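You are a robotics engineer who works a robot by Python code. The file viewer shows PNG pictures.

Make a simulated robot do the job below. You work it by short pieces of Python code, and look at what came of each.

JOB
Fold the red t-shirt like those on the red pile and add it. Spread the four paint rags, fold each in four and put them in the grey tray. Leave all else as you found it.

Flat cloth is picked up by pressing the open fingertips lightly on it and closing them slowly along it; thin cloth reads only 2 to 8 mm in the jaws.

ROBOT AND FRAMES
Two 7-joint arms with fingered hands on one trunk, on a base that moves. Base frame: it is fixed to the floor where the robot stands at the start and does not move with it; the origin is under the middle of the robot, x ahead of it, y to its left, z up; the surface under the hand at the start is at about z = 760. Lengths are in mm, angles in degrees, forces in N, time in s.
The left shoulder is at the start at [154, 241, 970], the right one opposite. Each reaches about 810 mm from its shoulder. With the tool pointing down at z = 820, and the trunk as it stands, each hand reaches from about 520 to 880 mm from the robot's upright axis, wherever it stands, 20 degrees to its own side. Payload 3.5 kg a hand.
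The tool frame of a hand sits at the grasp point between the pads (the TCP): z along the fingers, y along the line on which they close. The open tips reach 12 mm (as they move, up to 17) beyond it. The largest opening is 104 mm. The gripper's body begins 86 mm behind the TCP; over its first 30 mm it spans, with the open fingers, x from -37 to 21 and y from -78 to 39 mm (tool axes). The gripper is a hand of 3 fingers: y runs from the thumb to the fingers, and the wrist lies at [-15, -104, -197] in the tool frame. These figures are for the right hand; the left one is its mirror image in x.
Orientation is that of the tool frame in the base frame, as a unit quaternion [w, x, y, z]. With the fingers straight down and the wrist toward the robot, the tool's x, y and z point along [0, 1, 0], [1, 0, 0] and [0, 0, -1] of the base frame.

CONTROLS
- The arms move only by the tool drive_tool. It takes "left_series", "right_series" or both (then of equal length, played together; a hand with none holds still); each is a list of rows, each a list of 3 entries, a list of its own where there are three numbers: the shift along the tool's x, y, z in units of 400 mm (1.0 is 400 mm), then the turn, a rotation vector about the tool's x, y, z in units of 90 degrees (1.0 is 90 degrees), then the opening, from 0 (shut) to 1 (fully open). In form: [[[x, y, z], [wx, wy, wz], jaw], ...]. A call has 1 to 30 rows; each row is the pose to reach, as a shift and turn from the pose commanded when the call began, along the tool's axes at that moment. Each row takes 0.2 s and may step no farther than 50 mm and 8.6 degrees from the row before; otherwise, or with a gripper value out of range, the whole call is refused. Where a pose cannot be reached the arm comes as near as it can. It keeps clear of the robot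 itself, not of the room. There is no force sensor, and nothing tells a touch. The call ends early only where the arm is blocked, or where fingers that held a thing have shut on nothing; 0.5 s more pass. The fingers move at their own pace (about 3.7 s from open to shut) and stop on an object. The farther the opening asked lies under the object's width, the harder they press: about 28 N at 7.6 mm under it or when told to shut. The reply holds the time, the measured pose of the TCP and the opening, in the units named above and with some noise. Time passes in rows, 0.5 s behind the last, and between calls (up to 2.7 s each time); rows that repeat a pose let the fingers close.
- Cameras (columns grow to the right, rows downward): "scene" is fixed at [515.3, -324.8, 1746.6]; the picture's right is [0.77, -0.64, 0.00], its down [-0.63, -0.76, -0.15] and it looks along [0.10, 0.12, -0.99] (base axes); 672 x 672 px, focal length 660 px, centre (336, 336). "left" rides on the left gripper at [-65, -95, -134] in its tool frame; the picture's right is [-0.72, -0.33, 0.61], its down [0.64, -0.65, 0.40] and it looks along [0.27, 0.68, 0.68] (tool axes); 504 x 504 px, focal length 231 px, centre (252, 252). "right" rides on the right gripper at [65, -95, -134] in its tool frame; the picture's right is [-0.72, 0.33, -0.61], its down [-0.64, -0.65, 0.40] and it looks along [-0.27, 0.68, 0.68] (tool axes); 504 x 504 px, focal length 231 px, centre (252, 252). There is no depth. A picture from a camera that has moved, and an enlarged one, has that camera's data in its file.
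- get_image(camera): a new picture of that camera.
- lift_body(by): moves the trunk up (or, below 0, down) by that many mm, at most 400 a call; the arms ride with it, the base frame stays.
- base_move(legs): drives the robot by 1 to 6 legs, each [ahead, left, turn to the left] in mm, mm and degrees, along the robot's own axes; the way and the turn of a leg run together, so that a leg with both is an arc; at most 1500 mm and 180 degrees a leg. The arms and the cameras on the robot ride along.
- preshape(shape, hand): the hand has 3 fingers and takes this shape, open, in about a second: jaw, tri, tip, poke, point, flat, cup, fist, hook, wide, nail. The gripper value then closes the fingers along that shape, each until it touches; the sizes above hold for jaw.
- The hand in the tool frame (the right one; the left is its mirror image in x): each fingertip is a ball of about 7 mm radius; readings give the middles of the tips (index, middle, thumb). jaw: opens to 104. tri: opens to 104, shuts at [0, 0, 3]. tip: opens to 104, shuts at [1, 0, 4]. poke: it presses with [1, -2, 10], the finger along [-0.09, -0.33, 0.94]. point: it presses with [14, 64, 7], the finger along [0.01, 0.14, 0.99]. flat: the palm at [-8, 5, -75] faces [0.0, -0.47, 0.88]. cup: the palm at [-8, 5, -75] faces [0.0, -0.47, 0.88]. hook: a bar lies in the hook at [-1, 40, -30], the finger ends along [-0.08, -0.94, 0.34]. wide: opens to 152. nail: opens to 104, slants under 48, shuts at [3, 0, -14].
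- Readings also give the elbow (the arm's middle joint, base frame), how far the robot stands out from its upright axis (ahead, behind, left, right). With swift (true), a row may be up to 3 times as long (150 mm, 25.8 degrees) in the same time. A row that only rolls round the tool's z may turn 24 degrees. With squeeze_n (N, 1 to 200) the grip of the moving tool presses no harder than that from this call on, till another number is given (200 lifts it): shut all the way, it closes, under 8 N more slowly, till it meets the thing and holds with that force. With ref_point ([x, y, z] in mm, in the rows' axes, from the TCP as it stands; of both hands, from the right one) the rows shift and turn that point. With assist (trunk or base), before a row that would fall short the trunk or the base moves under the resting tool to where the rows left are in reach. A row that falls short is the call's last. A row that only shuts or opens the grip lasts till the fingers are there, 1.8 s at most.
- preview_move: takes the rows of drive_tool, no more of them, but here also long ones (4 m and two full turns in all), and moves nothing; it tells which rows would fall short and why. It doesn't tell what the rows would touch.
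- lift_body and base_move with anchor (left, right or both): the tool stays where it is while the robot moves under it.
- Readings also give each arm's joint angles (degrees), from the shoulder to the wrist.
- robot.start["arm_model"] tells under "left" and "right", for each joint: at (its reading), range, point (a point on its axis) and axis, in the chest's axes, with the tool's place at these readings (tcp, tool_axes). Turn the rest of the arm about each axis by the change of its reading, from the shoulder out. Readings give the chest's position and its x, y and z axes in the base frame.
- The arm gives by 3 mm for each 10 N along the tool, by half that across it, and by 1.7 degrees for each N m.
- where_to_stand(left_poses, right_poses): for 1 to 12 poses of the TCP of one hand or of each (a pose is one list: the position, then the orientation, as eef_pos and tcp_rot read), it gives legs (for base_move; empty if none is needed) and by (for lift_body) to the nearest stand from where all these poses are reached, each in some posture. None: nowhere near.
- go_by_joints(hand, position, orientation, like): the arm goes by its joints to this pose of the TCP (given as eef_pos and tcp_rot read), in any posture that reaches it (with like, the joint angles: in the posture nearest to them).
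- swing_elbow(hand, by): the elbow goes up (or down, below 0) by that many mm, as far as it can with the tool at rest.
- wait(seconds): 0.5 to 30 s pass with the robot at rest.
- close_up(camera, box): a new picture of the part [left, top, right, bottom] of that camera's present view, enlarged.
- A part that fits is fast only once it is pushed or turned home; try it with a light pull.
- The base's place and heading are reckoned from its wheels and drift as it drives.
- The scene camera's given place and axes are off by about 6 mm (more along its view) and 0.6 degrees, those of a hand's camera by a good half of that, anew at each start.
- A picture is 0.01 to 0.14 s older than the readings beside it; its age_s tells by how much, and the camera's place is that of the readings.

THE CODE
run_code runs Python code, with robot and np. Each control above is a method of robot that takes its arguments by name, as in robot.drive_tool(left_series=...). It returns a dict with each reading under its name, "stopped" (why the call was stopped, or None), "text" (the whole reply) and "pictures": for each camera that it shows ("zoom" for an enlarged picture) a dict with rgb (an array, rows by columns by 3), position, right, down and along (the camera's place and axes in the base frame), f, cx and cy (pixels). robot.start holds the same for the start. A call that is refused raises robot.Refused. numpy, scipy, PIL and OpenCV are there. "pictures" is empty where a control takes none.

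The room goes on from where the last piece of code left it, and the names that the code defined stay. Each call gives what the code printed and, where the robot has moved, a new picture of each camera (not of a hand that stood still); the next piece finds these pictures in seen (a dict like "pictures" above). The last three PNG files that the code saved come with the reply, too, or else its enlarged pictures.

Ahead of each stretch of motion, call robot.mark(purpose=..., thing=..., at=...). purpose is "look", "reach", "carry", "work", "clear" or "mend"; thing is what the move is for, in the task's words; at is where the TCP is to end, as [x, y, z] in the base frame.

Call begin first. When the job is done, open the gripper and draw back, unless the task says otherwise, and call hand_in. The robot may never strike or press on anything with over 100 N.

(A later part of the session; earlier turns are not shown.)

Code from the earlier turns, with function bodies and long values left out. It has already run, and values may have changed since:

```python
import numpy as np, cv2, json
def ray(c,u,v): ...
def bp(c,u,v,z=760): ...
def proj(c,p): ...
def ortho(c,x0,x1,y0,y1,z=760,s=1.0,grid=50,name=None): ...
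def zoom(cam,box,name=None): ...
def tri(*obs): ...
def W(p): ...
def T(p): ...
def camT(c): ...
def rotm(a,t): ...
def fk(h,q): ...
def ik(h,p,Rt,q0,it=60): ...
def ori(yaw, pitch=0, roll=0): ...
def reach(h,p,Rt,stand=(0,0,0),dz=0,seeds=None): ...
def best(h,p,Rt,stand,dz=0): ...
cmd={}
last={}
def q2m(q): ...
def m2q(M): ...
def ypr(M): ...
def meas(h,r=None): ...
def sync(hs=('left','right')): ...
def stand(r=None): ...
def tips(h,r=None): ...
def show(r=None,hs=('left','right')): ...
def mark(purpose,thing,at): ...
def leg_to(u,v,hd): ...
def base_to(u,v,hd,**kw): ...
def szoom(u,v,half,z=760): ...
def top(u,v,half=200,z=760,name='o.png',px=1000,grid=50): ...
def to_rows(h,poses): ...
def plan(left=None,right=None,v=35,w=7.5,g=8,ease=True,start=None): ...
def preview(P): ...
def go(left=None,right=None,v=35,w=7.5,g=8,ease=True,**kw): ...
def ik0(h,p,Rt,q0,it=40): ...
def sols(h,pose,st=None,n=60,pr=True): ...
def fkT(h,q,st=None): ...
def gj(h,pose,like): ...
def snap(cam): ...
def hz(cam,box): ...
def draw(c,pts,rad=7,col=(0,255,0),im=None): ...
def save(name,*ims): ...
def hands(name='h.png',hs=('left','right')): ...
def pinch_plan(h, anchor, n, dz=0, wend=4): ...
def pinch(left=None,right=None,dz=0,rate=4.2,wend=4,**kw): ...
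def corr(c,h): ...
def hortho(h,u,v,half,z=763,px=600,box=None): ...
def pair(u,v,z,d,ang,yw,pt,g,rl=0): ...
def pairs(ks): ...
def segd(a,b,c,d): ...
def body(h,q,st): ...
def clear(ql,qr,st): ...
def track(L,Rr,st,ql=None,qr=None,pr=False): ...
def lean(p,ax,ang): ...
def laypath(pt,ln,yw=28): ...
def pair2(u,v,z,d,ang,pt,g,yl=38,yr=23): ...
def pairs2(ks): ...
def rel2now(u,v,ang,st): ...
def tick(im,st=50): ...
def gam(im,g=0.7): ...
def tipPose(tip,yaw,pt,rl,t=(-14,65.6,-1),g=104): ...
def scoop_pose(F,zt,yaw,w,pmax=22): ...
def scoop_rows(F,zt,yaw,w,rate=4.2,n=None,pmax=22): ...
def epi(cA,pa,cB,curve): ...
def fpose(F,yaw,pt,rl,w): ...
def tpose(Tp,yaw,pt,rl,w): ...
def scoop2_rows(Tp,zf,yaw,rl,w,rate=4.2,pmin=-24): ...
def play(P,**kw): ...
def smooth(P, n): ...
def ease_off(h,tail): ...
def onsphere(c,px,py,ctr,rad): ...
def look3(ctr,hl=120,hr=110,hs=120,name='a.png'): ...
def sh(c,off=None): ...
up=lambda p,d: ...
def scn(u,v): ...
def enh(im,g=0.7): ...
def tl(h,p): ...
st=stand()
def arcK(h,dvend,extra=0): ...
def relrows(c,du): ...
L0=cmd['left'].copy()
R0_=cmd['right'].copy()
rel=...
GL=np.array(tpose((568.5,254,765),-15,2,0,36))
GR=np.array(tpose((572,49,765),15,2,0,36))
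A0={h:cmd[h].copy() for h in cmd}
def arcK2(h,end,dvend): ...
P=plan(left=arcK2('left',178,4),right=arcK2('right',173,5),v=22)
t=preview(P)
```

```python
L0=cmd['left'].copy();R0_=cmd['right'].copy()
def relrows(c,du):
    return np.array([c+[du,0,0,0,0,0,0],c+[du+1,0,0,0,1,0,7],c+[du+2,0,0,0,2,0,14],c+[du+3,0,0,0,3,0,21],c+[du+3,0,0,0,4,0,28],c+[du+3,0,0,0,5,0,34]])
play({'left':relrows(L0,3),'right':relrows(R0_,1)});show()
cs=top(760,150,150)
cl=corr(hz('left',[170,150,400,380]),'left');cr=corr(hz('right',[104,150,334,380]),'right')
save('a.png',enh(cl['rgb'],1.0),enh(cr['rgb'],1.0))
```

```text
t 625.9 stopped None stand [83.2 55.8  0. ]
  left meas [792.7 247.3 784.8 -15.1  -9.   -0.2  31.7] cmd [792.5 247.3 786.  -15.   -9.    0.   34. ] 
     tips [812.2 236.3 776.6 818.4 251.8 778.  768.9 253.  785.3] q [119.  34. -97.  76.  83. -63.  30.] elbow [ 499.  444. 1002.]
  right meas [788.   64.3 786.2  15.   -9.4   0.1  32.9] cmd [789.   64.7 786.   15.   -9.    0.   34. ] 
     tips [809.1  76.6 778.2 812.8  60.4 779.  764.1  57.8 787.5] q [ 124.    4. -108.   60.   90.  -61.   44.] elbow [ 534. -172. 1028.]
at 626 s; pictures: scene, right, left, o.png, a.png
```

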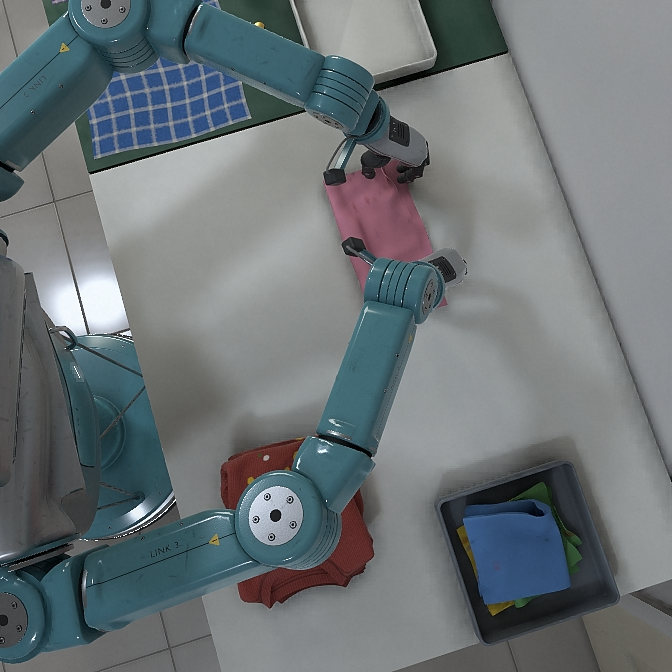

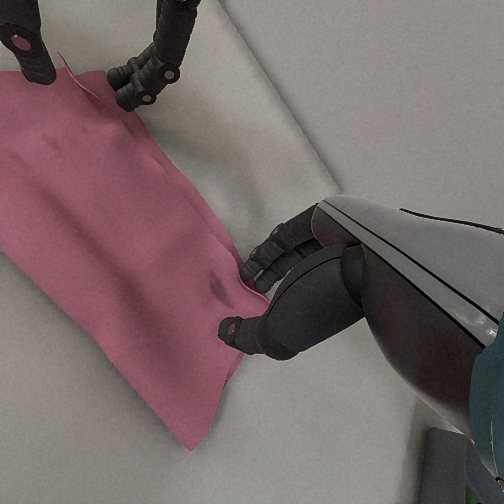

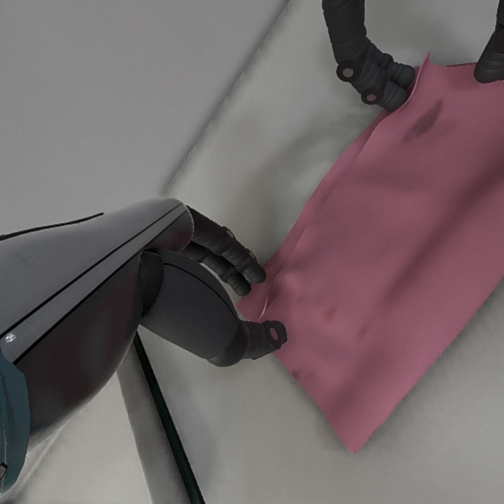

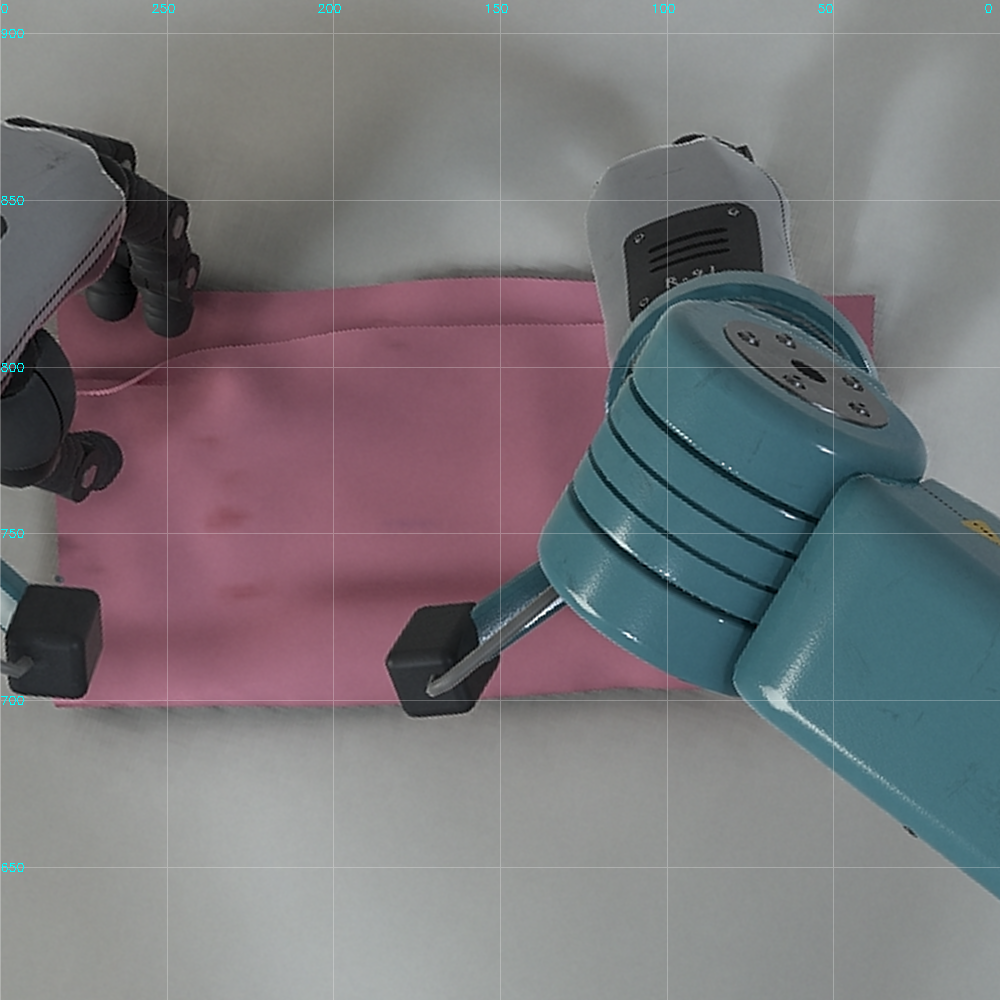

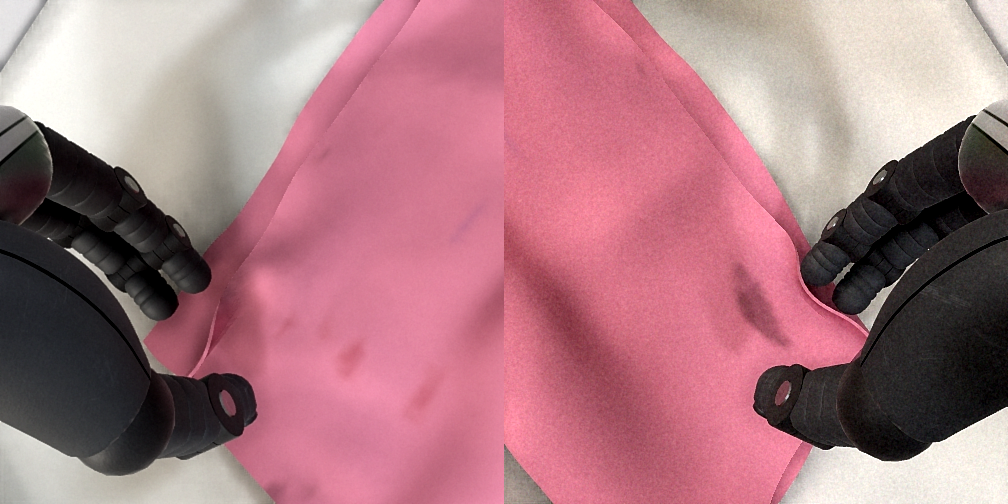

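```python
mark('work','pink rag',[845,152,787])
LK=[tpose((774,255,779),-15,-2,0,32),tpose((784,258,774.5),-15,5,0,30),tpose((805,261,774),-15,8,0,28),tpose((829,262,779),-15,8,0,28)]
RK=[tpose((772,57,779),14,-2,0,32),tpose((784,55,774),12,5,0,30),tpose((805,52,773.5),10,8,0,28),tpose((829,50,779),10,8,0,28)]
P=plan(left=LK,right=RK,v=13,w=6);t=preview(P);print(len(P['left']),t[:100])
if 'short' not in t:
    play(P);show()
    save('b.png',hortho('left',770,230,70,z=764,box=[150,100,504,504]),hortho('right',770,70,70,z=764,box=[0,100,354,504]))
```

```text
7 every row is in reach
left fingertips at the last pose, as now bent (base frame): [[898.0, -110.0, 7
t 627.9 stopped None stand [83.2 55.8  0. ]
  left meas [849.  256.9 784.1 -14.8   7.8  -0.   28.8] cmd [849.1 256.6 785.2 -15.    8.    0.   28. ] 
     tips [868.  245.8 783.1 872.3 261.6 783.6 829.  261.6 778.6] q [114.  37. -96.  76.  70. -46.  34.] elbow [494. 458. 982.]
  right meas [848.3  53.5 786.1  10.3   7.9   0.1  28.8] cmd [849.5  53.6 785.2  10.    8.    0.   28. ] 
     tips [868.3  63.5 785.4 871.2  46.8 785.  826.9  49.6 779.7] q [ 124.    6. -114.   63.   72.  -47.   62.] elbow [ 534. -184. 1025.]
at 628 s; pictures: scene, right, left, b.png
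```

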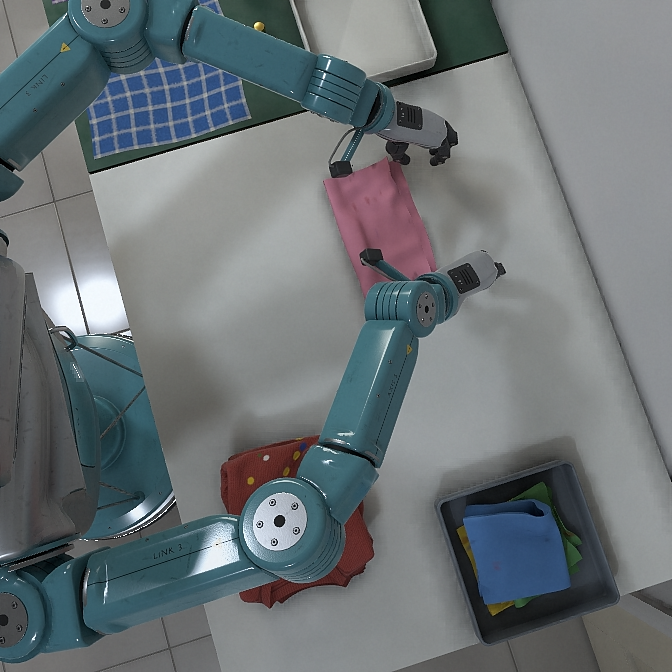

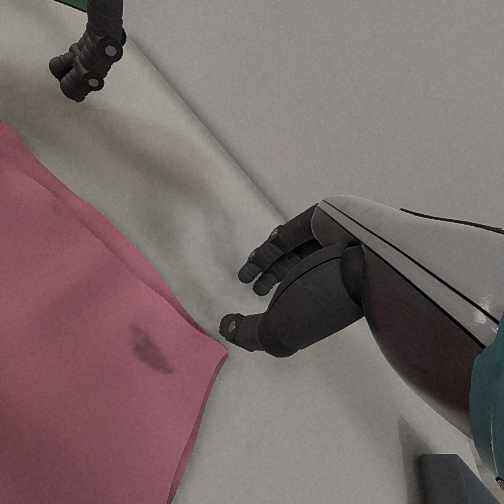

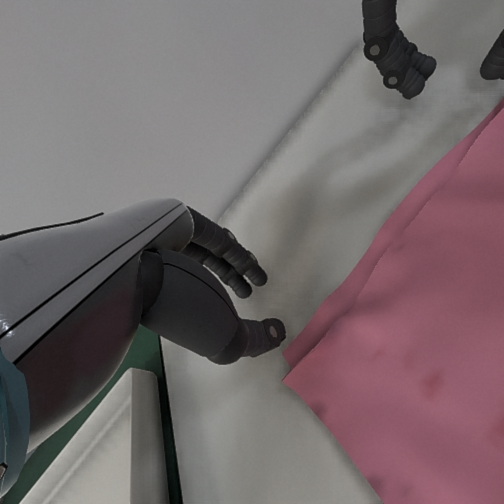

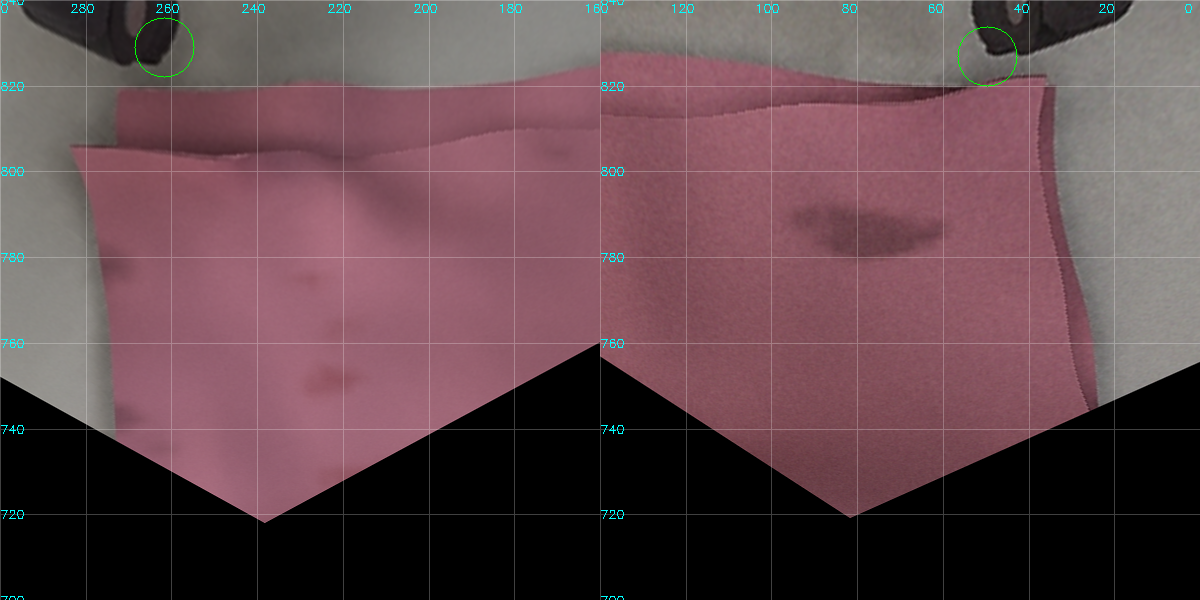

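```python
GL=np.array(fpose((762,16.5,765),-86,-1,0,45));GL[2]=769;print(GL)
mark('reach','pink rag',GL)
P=plan(left=[[838,240,822,-32,5,0,34],[788,155,835,-66,1,0,42],up(GL,30)],right=[[835,30,825,16,7,0,30],[772,-65,885,35,4,0,30],[730,-105,895,45,2,0,30]],v=35)
print(len(P['left']),track(P['left'],P['right'],st,ql=last['r']['left_joint angles'],qr=last['r']['right_joint angles']));t=preview(P);print(t[:100])
if 'short' not in t:
    play(P);show()
    save('a.png',hortho('left',760,50,70,z=764,box=[120,120,420,420]),hortho('right',760,50,70,z=764,box=[100,100,400,400]))
```

```text
[759.9  46.4 769.  -86.   -1.    0.   45. ]
12 (0, 29, 80)
every row is in reach
left fingertips at the last pose, as now bent (base frame): [[707.0, -268.0, 7
t 630.7 stopped None stand [83.2 55.9  0. ]
  left meas [760.4  46.7 797.7 -85.9  -1.1  -0.1  43.7] cmd [759.9  46.4 799.  -86.   -1.    0.   45. ] 
     tips [756.8  17.8 793.4 772.9  18.7 792.3 758.8  76.4 795.7] q [111.   6. -81.  47. 110. -71. -49.] elbow [537. 304. 973.]
  right meas [ 729.2 -105.2  895.5   45.1    1.9    0.    29.7] cmd [ 730. -105.  895.   45.    2.    0.   30.] 
     tips [ 740.4  -85.1  891.9  751.9  -96.7  892.2  713.4 -120.9  891.4] q [133.  46. -99.  93. 104. -57.   2.] elbow [ 452. -377. 1054.]
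at 631 s; pictures: scene, right, left, a.png
```

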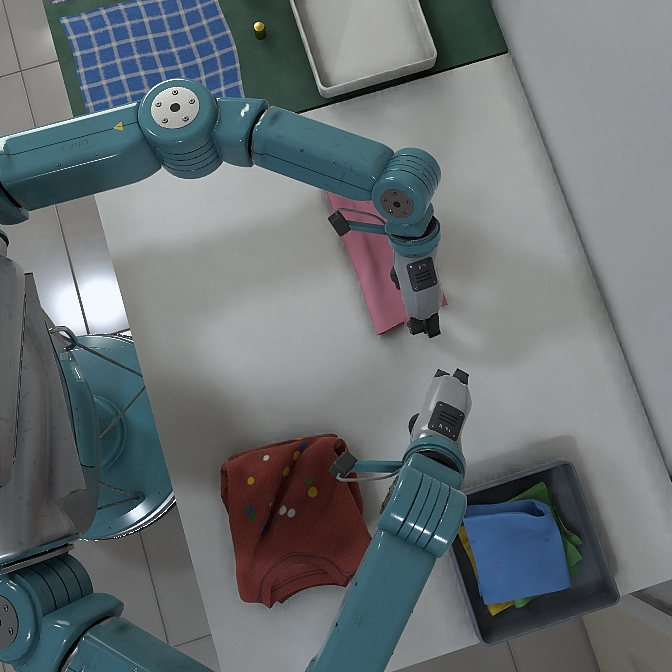

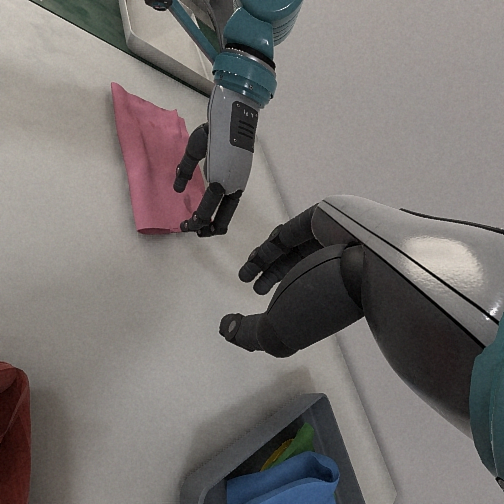

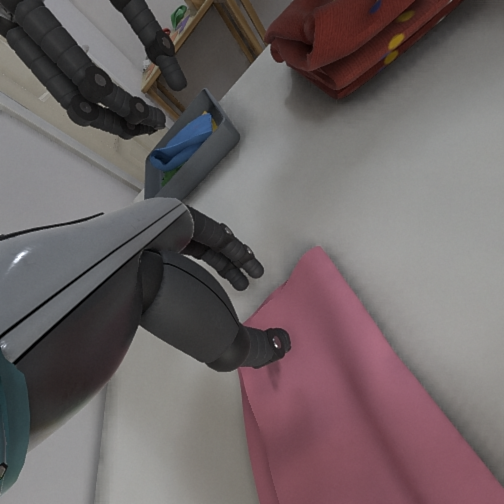

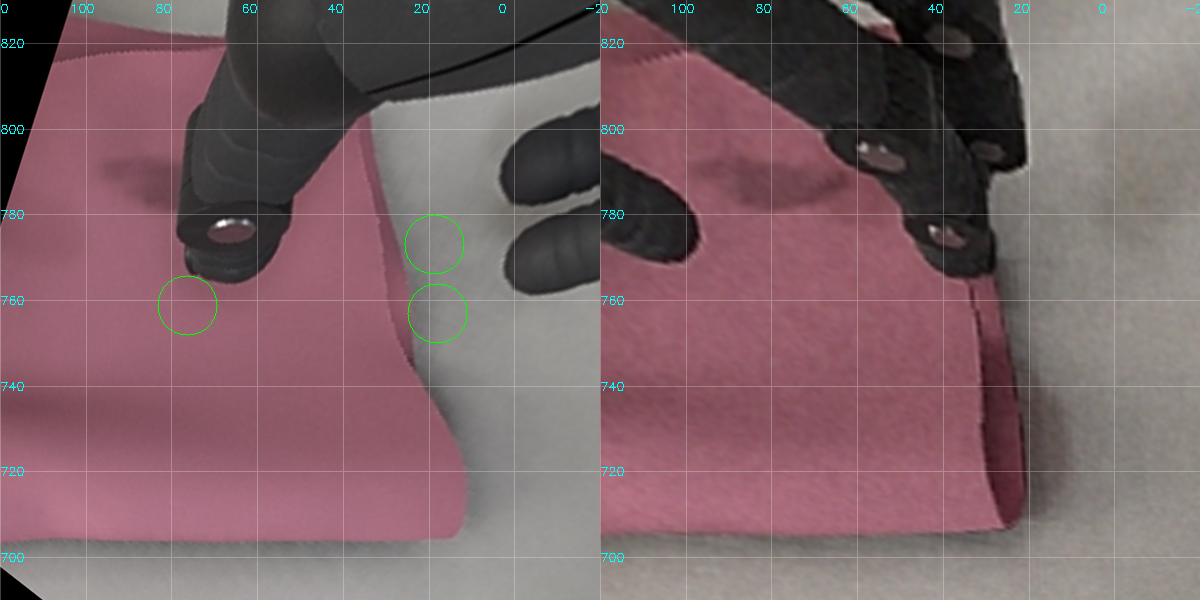

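```python
GL=np.array(fpose((761,15,765),-86,-1,0,45));GL[2]=769;print(GL)
go(left=[up(GL,8),GL],v=14)
pinch(left=-1,dz=-0.6,squeeze_n=12);show(hs=('left',))
B0=cmd['left'].copy()
mark('work','pink rag',[758,212,793])
play({'left':ease_off('left',[(0,2,16),(0,6,29),(0,12,40)])});show(hs=('left',))
cl,cr,cs=look3([758,75,790],hl=90,hr=50,hs=110)
```

```text
[758.9  44.9 769.  -86.   -1.    0.   45. ]
t 634.5 stopped None stand [83.2 55.8  0. ]
  left meas [757.9  63.8 771.4 -85.9  -0.7   0.   12.4] cmd [757.5  65.3 768.8 -86.   -1.    0.    0. ] 
     tips [752.3  54.3 768.6 769.4  53.9 768.6 756.2  69.1 771.7] q [108.  10. -83.  51. 110. -68. -50.] elbow [536. 326. 959.]
t 636.0 stopped None stand [83.2 55.9  0. ]
  left meas [757.6  77.8 807.7 -85.9  -1.   -0.2   9.9] cmd [757.5  77.3 808.8 -86.   -1.    0.    0. ] 
     tips [752.   68.3 804.9 769.   70.2 805.7 756.4  83.5 807.2] q [111.  12. -81.  53. 110. -72. -48.] elbow [536. 336. 976.]
at 636 s; pictures: scene, left, a.png
```

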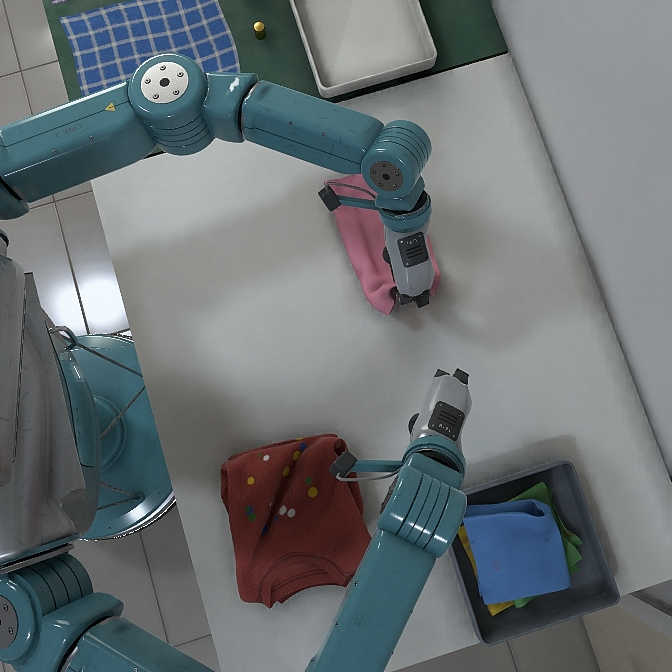

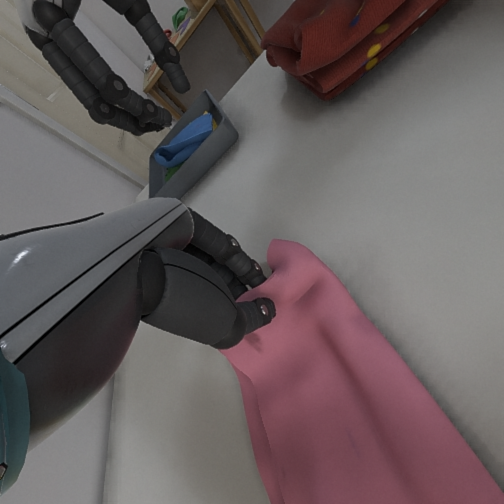

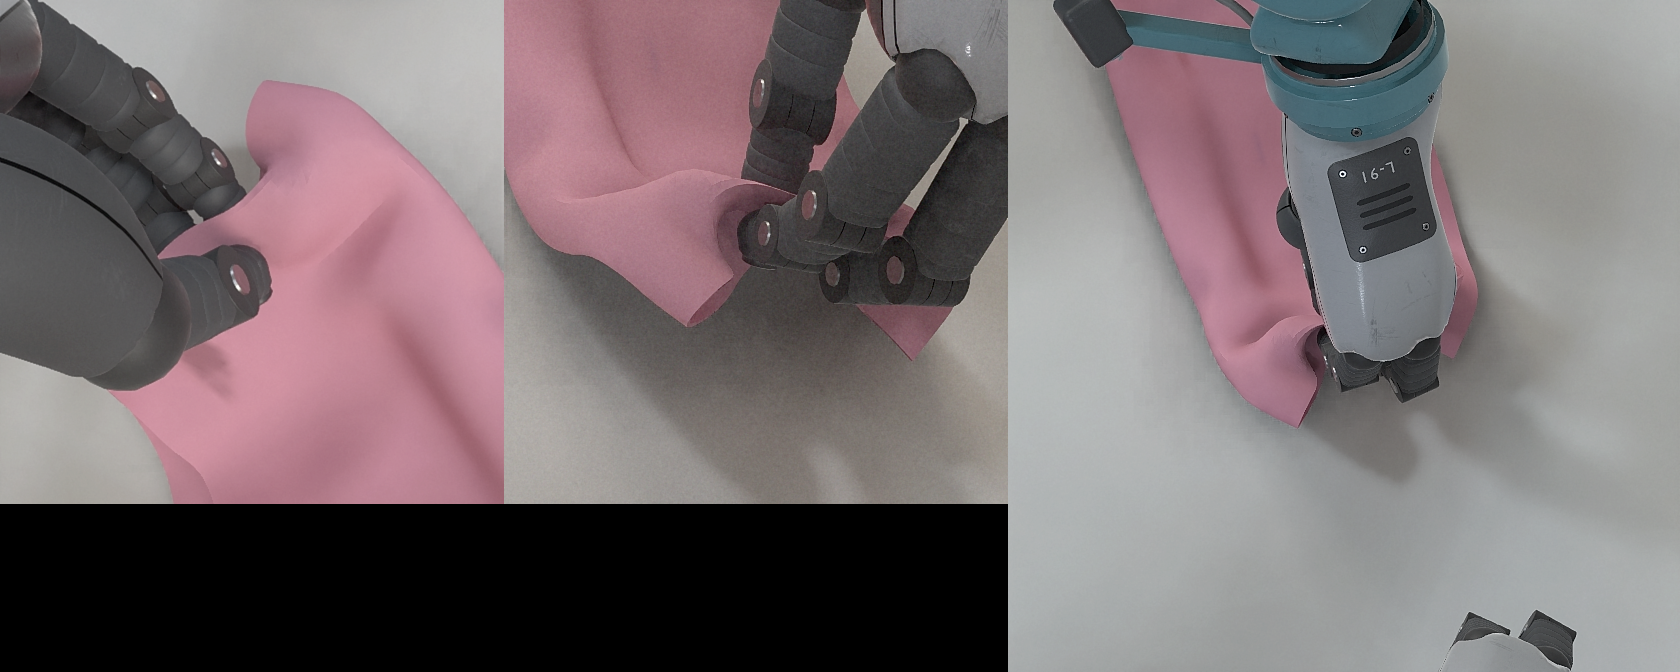

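```python
print(tri((cr,915-504,358),(cs,1455-1008,358)),tri((cr,690-504,325),(cs,1298-1008,427)))
p=proj(snap('right'),np.array([770,65,785.]));b=corr(hz('right',[p[0]-28,p[1]-28,p[0]+28,p[1]+28]),'right')
save('a.png',enh(b['rgb'],0.6))
print([bp(cr,x-504,y,762).round() for x,y in[(745,265),(800,275),(860,308)]])
```

```text
(array([801.4,  52.1, 789.3]), [1.5, 1.5]) (array([726.8,  41.3, 803.5]), [1.9, 1.9])
[array([771.,  97., 762.]), array([789.,  97., 762.]), array([808.,  88., 762.])]
at 636 s; pictures: a.png
```

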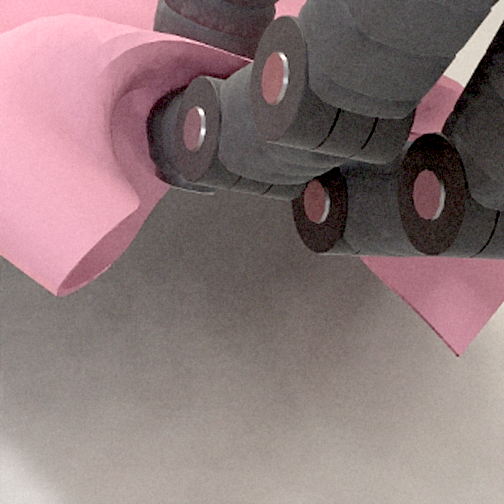

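```python
P=plan(left=[[758,108,826,-87,4,0,0],[758,150,832,-88,11,0,0],[759,189,817,-89,18,0,0],[759,211,793,-90,22,0,0]],v=20);t=preview(P);print(t[:100])
if 'short' not in t:
    play(P);show(hs=('left',))
    cs=top(760,200,110)
    cl,cr,cs=look3([758,220,780],hl=140,hr=50,hs=110)
```

```text
every row is in reach
left fingertips at the last pose, as now bent (base frame): [[772.0, -104.0, 7
t 638.3 stopped None stand [83.3 55.9  0. ]
  left meas [758.3 211.7 791.8 -89.8  22.1  -0.1   9.9] cmd [759. 211. 793. -90.  22.   0.   0.] 
     tips [752.2 202.3 792.7 769.2 203.3 793.3 757.5 216.9 789.1] q [ 98.  32. -68.  52. 129. -78. -77.] elbow [499. 439. 922.]
at 638 s; pictures: scene, left, o.png, a.png
```

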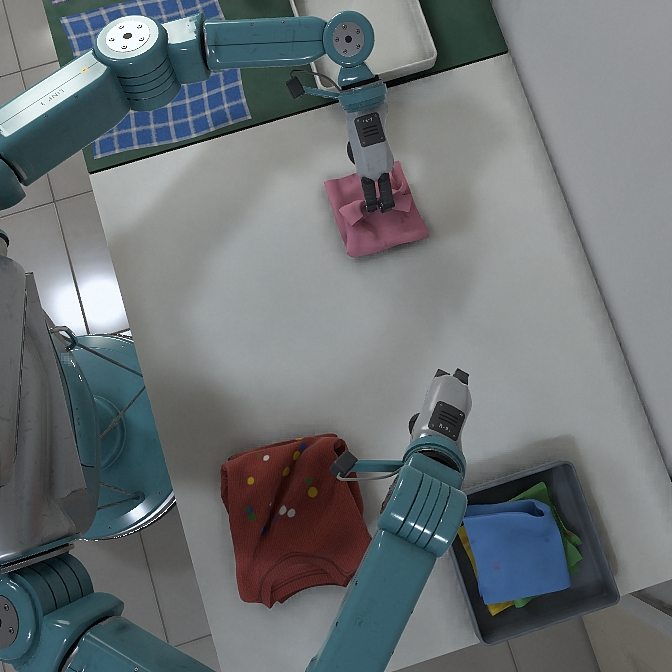

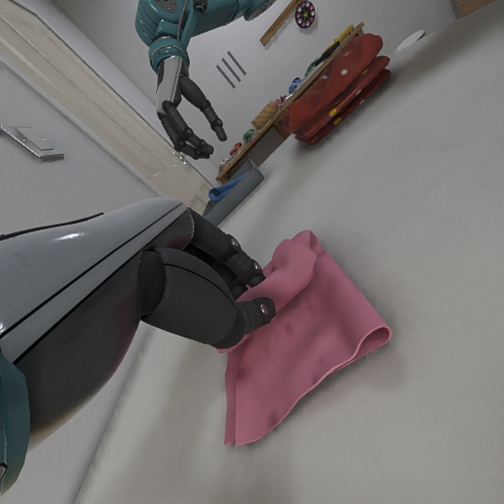

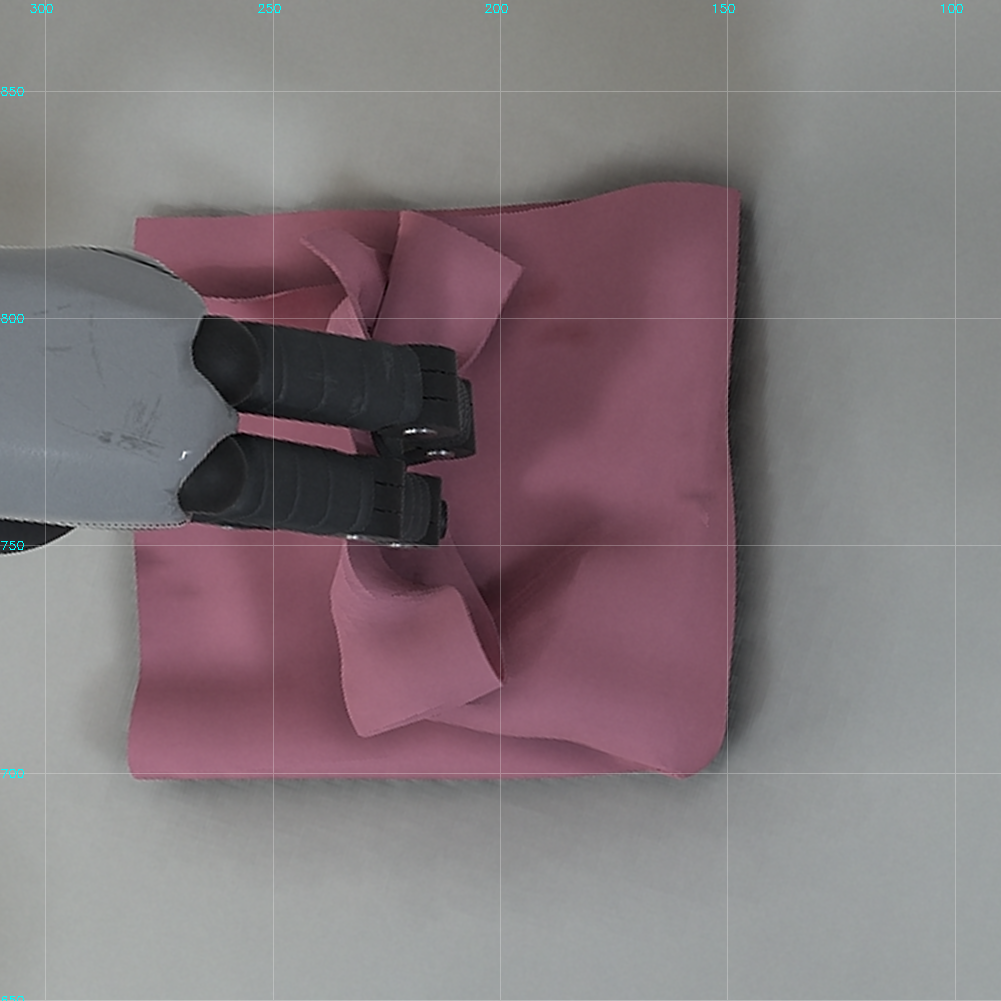

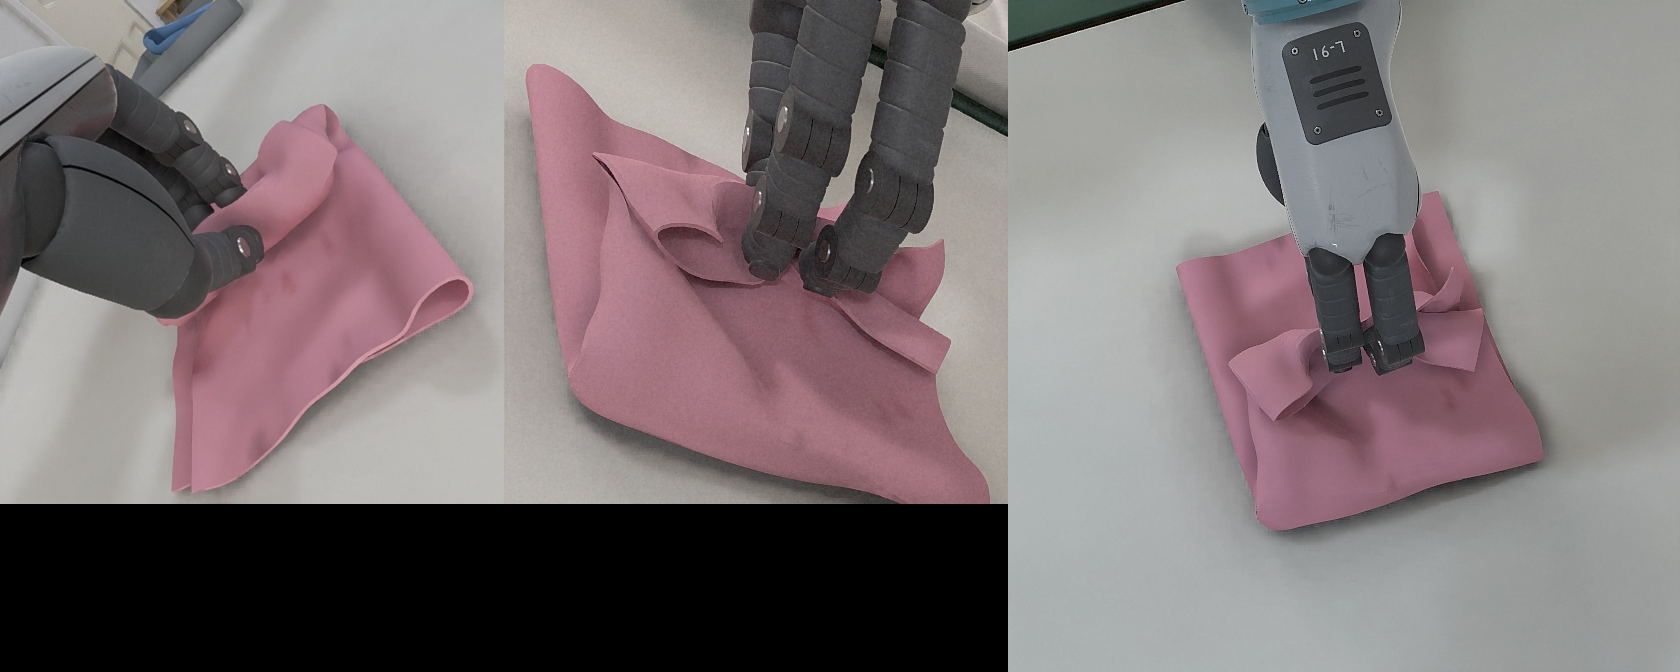

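```python
L0=cmd['left'].copy()+[0,14,0,0,0,0,0]
play({'left':np.array([L0+[0,-9,0,0,0,0,0],L0+[0,-2,0,0,0,0,0],L0+[0,3,-1,0,0,0,0],L0+[0,5,-1,0,-1,0,7],L0+[0,7,0,0,-3,0,14],L0+[0,8,1,0,-6,0,21],L0+[0,8,3,0,-10,0,28],L0+[0,7,5,0,-14,0,35],L0+[0,5,7,0,-18,0,42],L0+[0,3,8,0,-22,0,48]])});show(hs=('left',))
cs=top(760,210,110)
cl,cr,cs=look3([758,230,780],hl=140,hr=50,hs=110)
```

```text
t 640.7 stopped None stand [83.2 55.8  0. ]
  left meas [759.1 229.  800.  -89.7  -0.1   0.1  46. ] cmd [759. 228. 801. -90.   0.   0.  48.] 
     tips [752.8 199.1 795.7 769.5 198.4 795.8 758.6 261.  797.1] q [108.  29. -76.  56. 114. -82. -65.] elbow [511. 424. 963.]
at 641 s; pictures: scene, left, o.png, a.png
```

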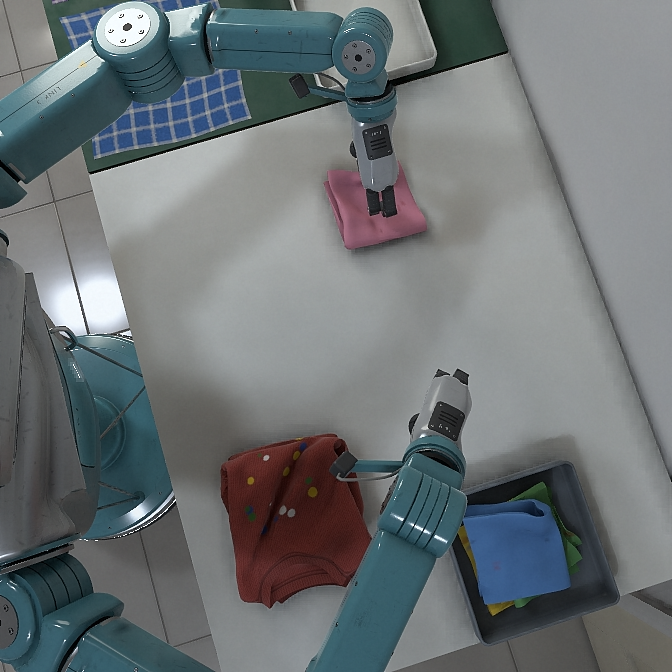

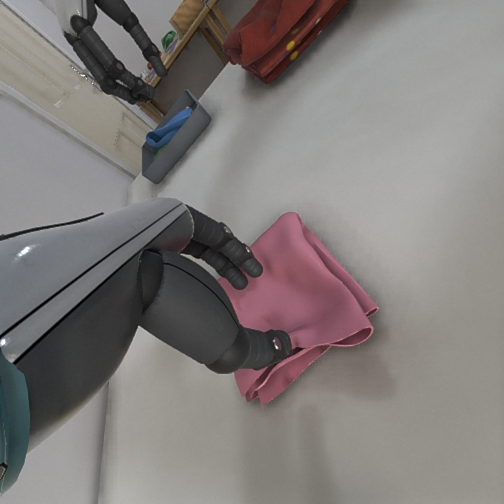

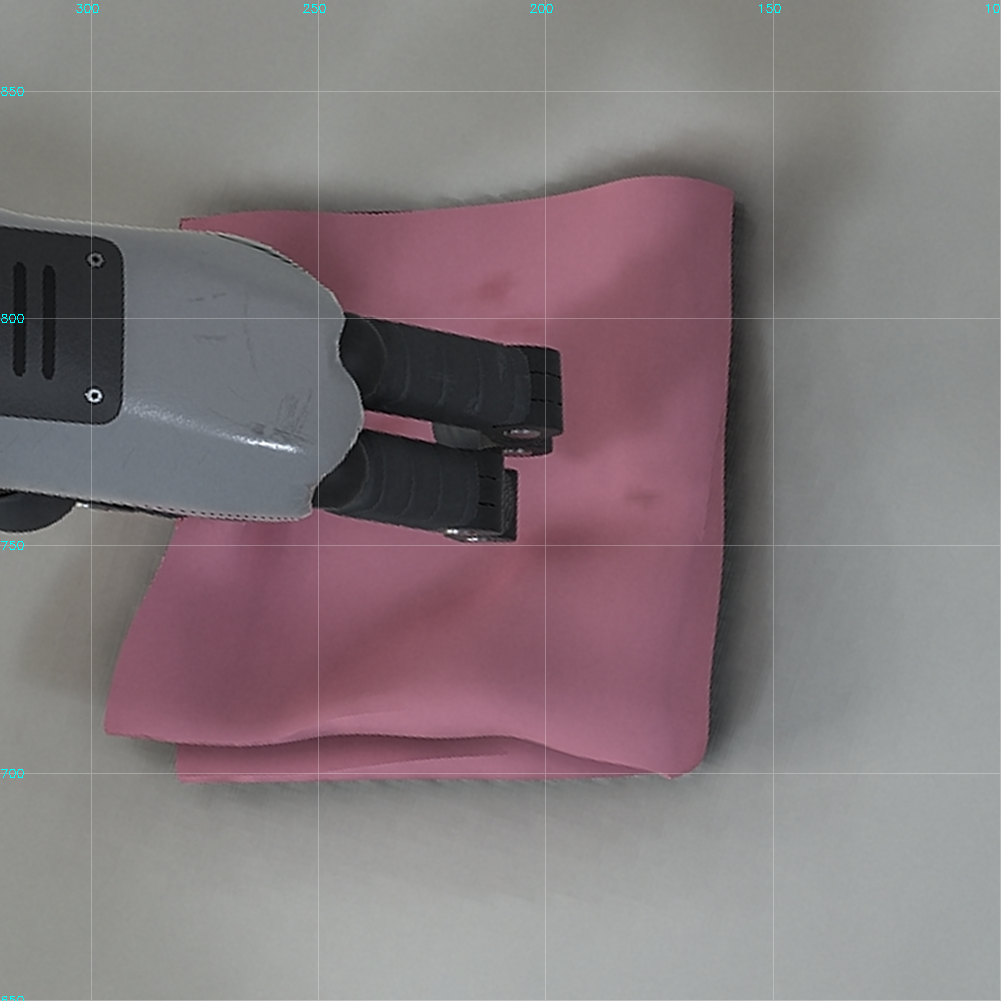

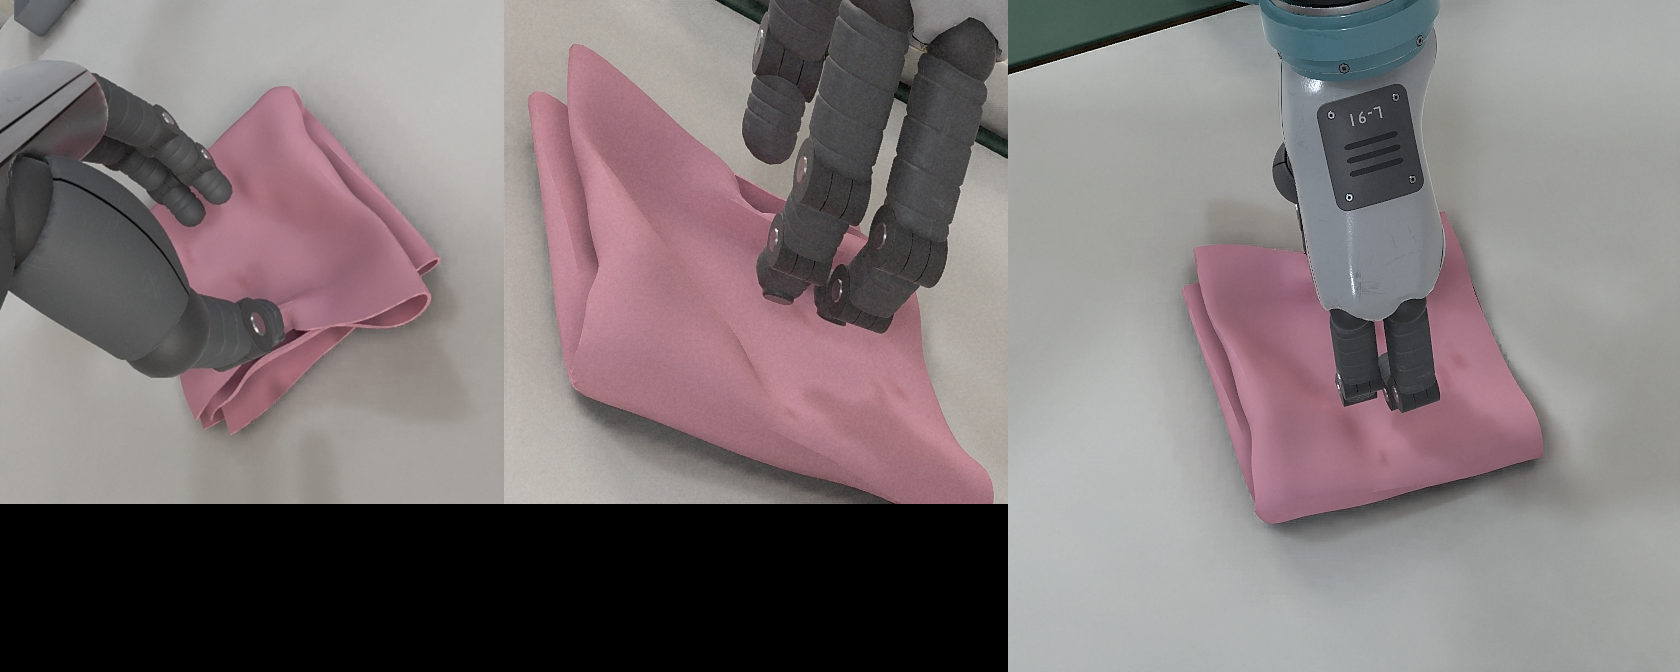

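```python
GR=np.array(tpose((761,142,765),80,8,-4,30));print(GR)
mark('reach','pink rag',GR)
P=plan(left=[[756,245,845,-84,0,0,48],[715,305,905,-55,1,-8,48],[650,330,940,-30,2,-15,48]],right=[[738,-45,882,55,4,-1,30],[755,90,832,73,7,-3,30],up(GR,28)],v=35)
print(len(P['left']),track(P['left'],P['right'],st,ql=last['r']['left_joint angles'],qr=last['r']['right_joint angles']));t=preview(P);print(t[:100])
if 'short' not in t:
    play(P);show()
    cl,cr,cs=look3([766,215,770],hl=70,hr=130,hs=110)
    save('b.png',hortho('right',766,185,70,z=768,box=[100,150,400,450]))
    ct=top(805,-328,130,z=805,name='t.png',px=800)
```

```text
[764.6 163.5 771.3  80.    8.   -4.   30. ]
11 (0, 22, 140)
every row is in reach
left fingertips at the last pose, as now bent (base frame): [[740.0, 26.0, 938
t 643.5 stopped None stand [83.2 55.8  0. ]
  left meas [649.9 329.5 939.1 -29.7   2.  -15.   48.3] cmd [650. 330. 940. -30.   2. -15.  48.] 
     tips [674.  308.5 937.8 681.1 321.8 933.6 621.6 344.3 935.2] q [124.  69. -77. 103. 108. -72.  12.] elbow [ 365.  570. 1009.]
  right meas [763.  163.6 799.6  80.    7.8  -3.9  29.7] cmd [764.6 163.5 799.3  80.    8.   -4.   30. ] 
     tips [761.1 186.7 797.9 777.1 183.6 799.3 759.4 142.2 793.2] q [113.   1. -90.  50. 114. -51. -40.] elbow [ 538. -156.  978.]
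at 643 s; pictures: scene, right, left, a.png, b.png, t.png
```

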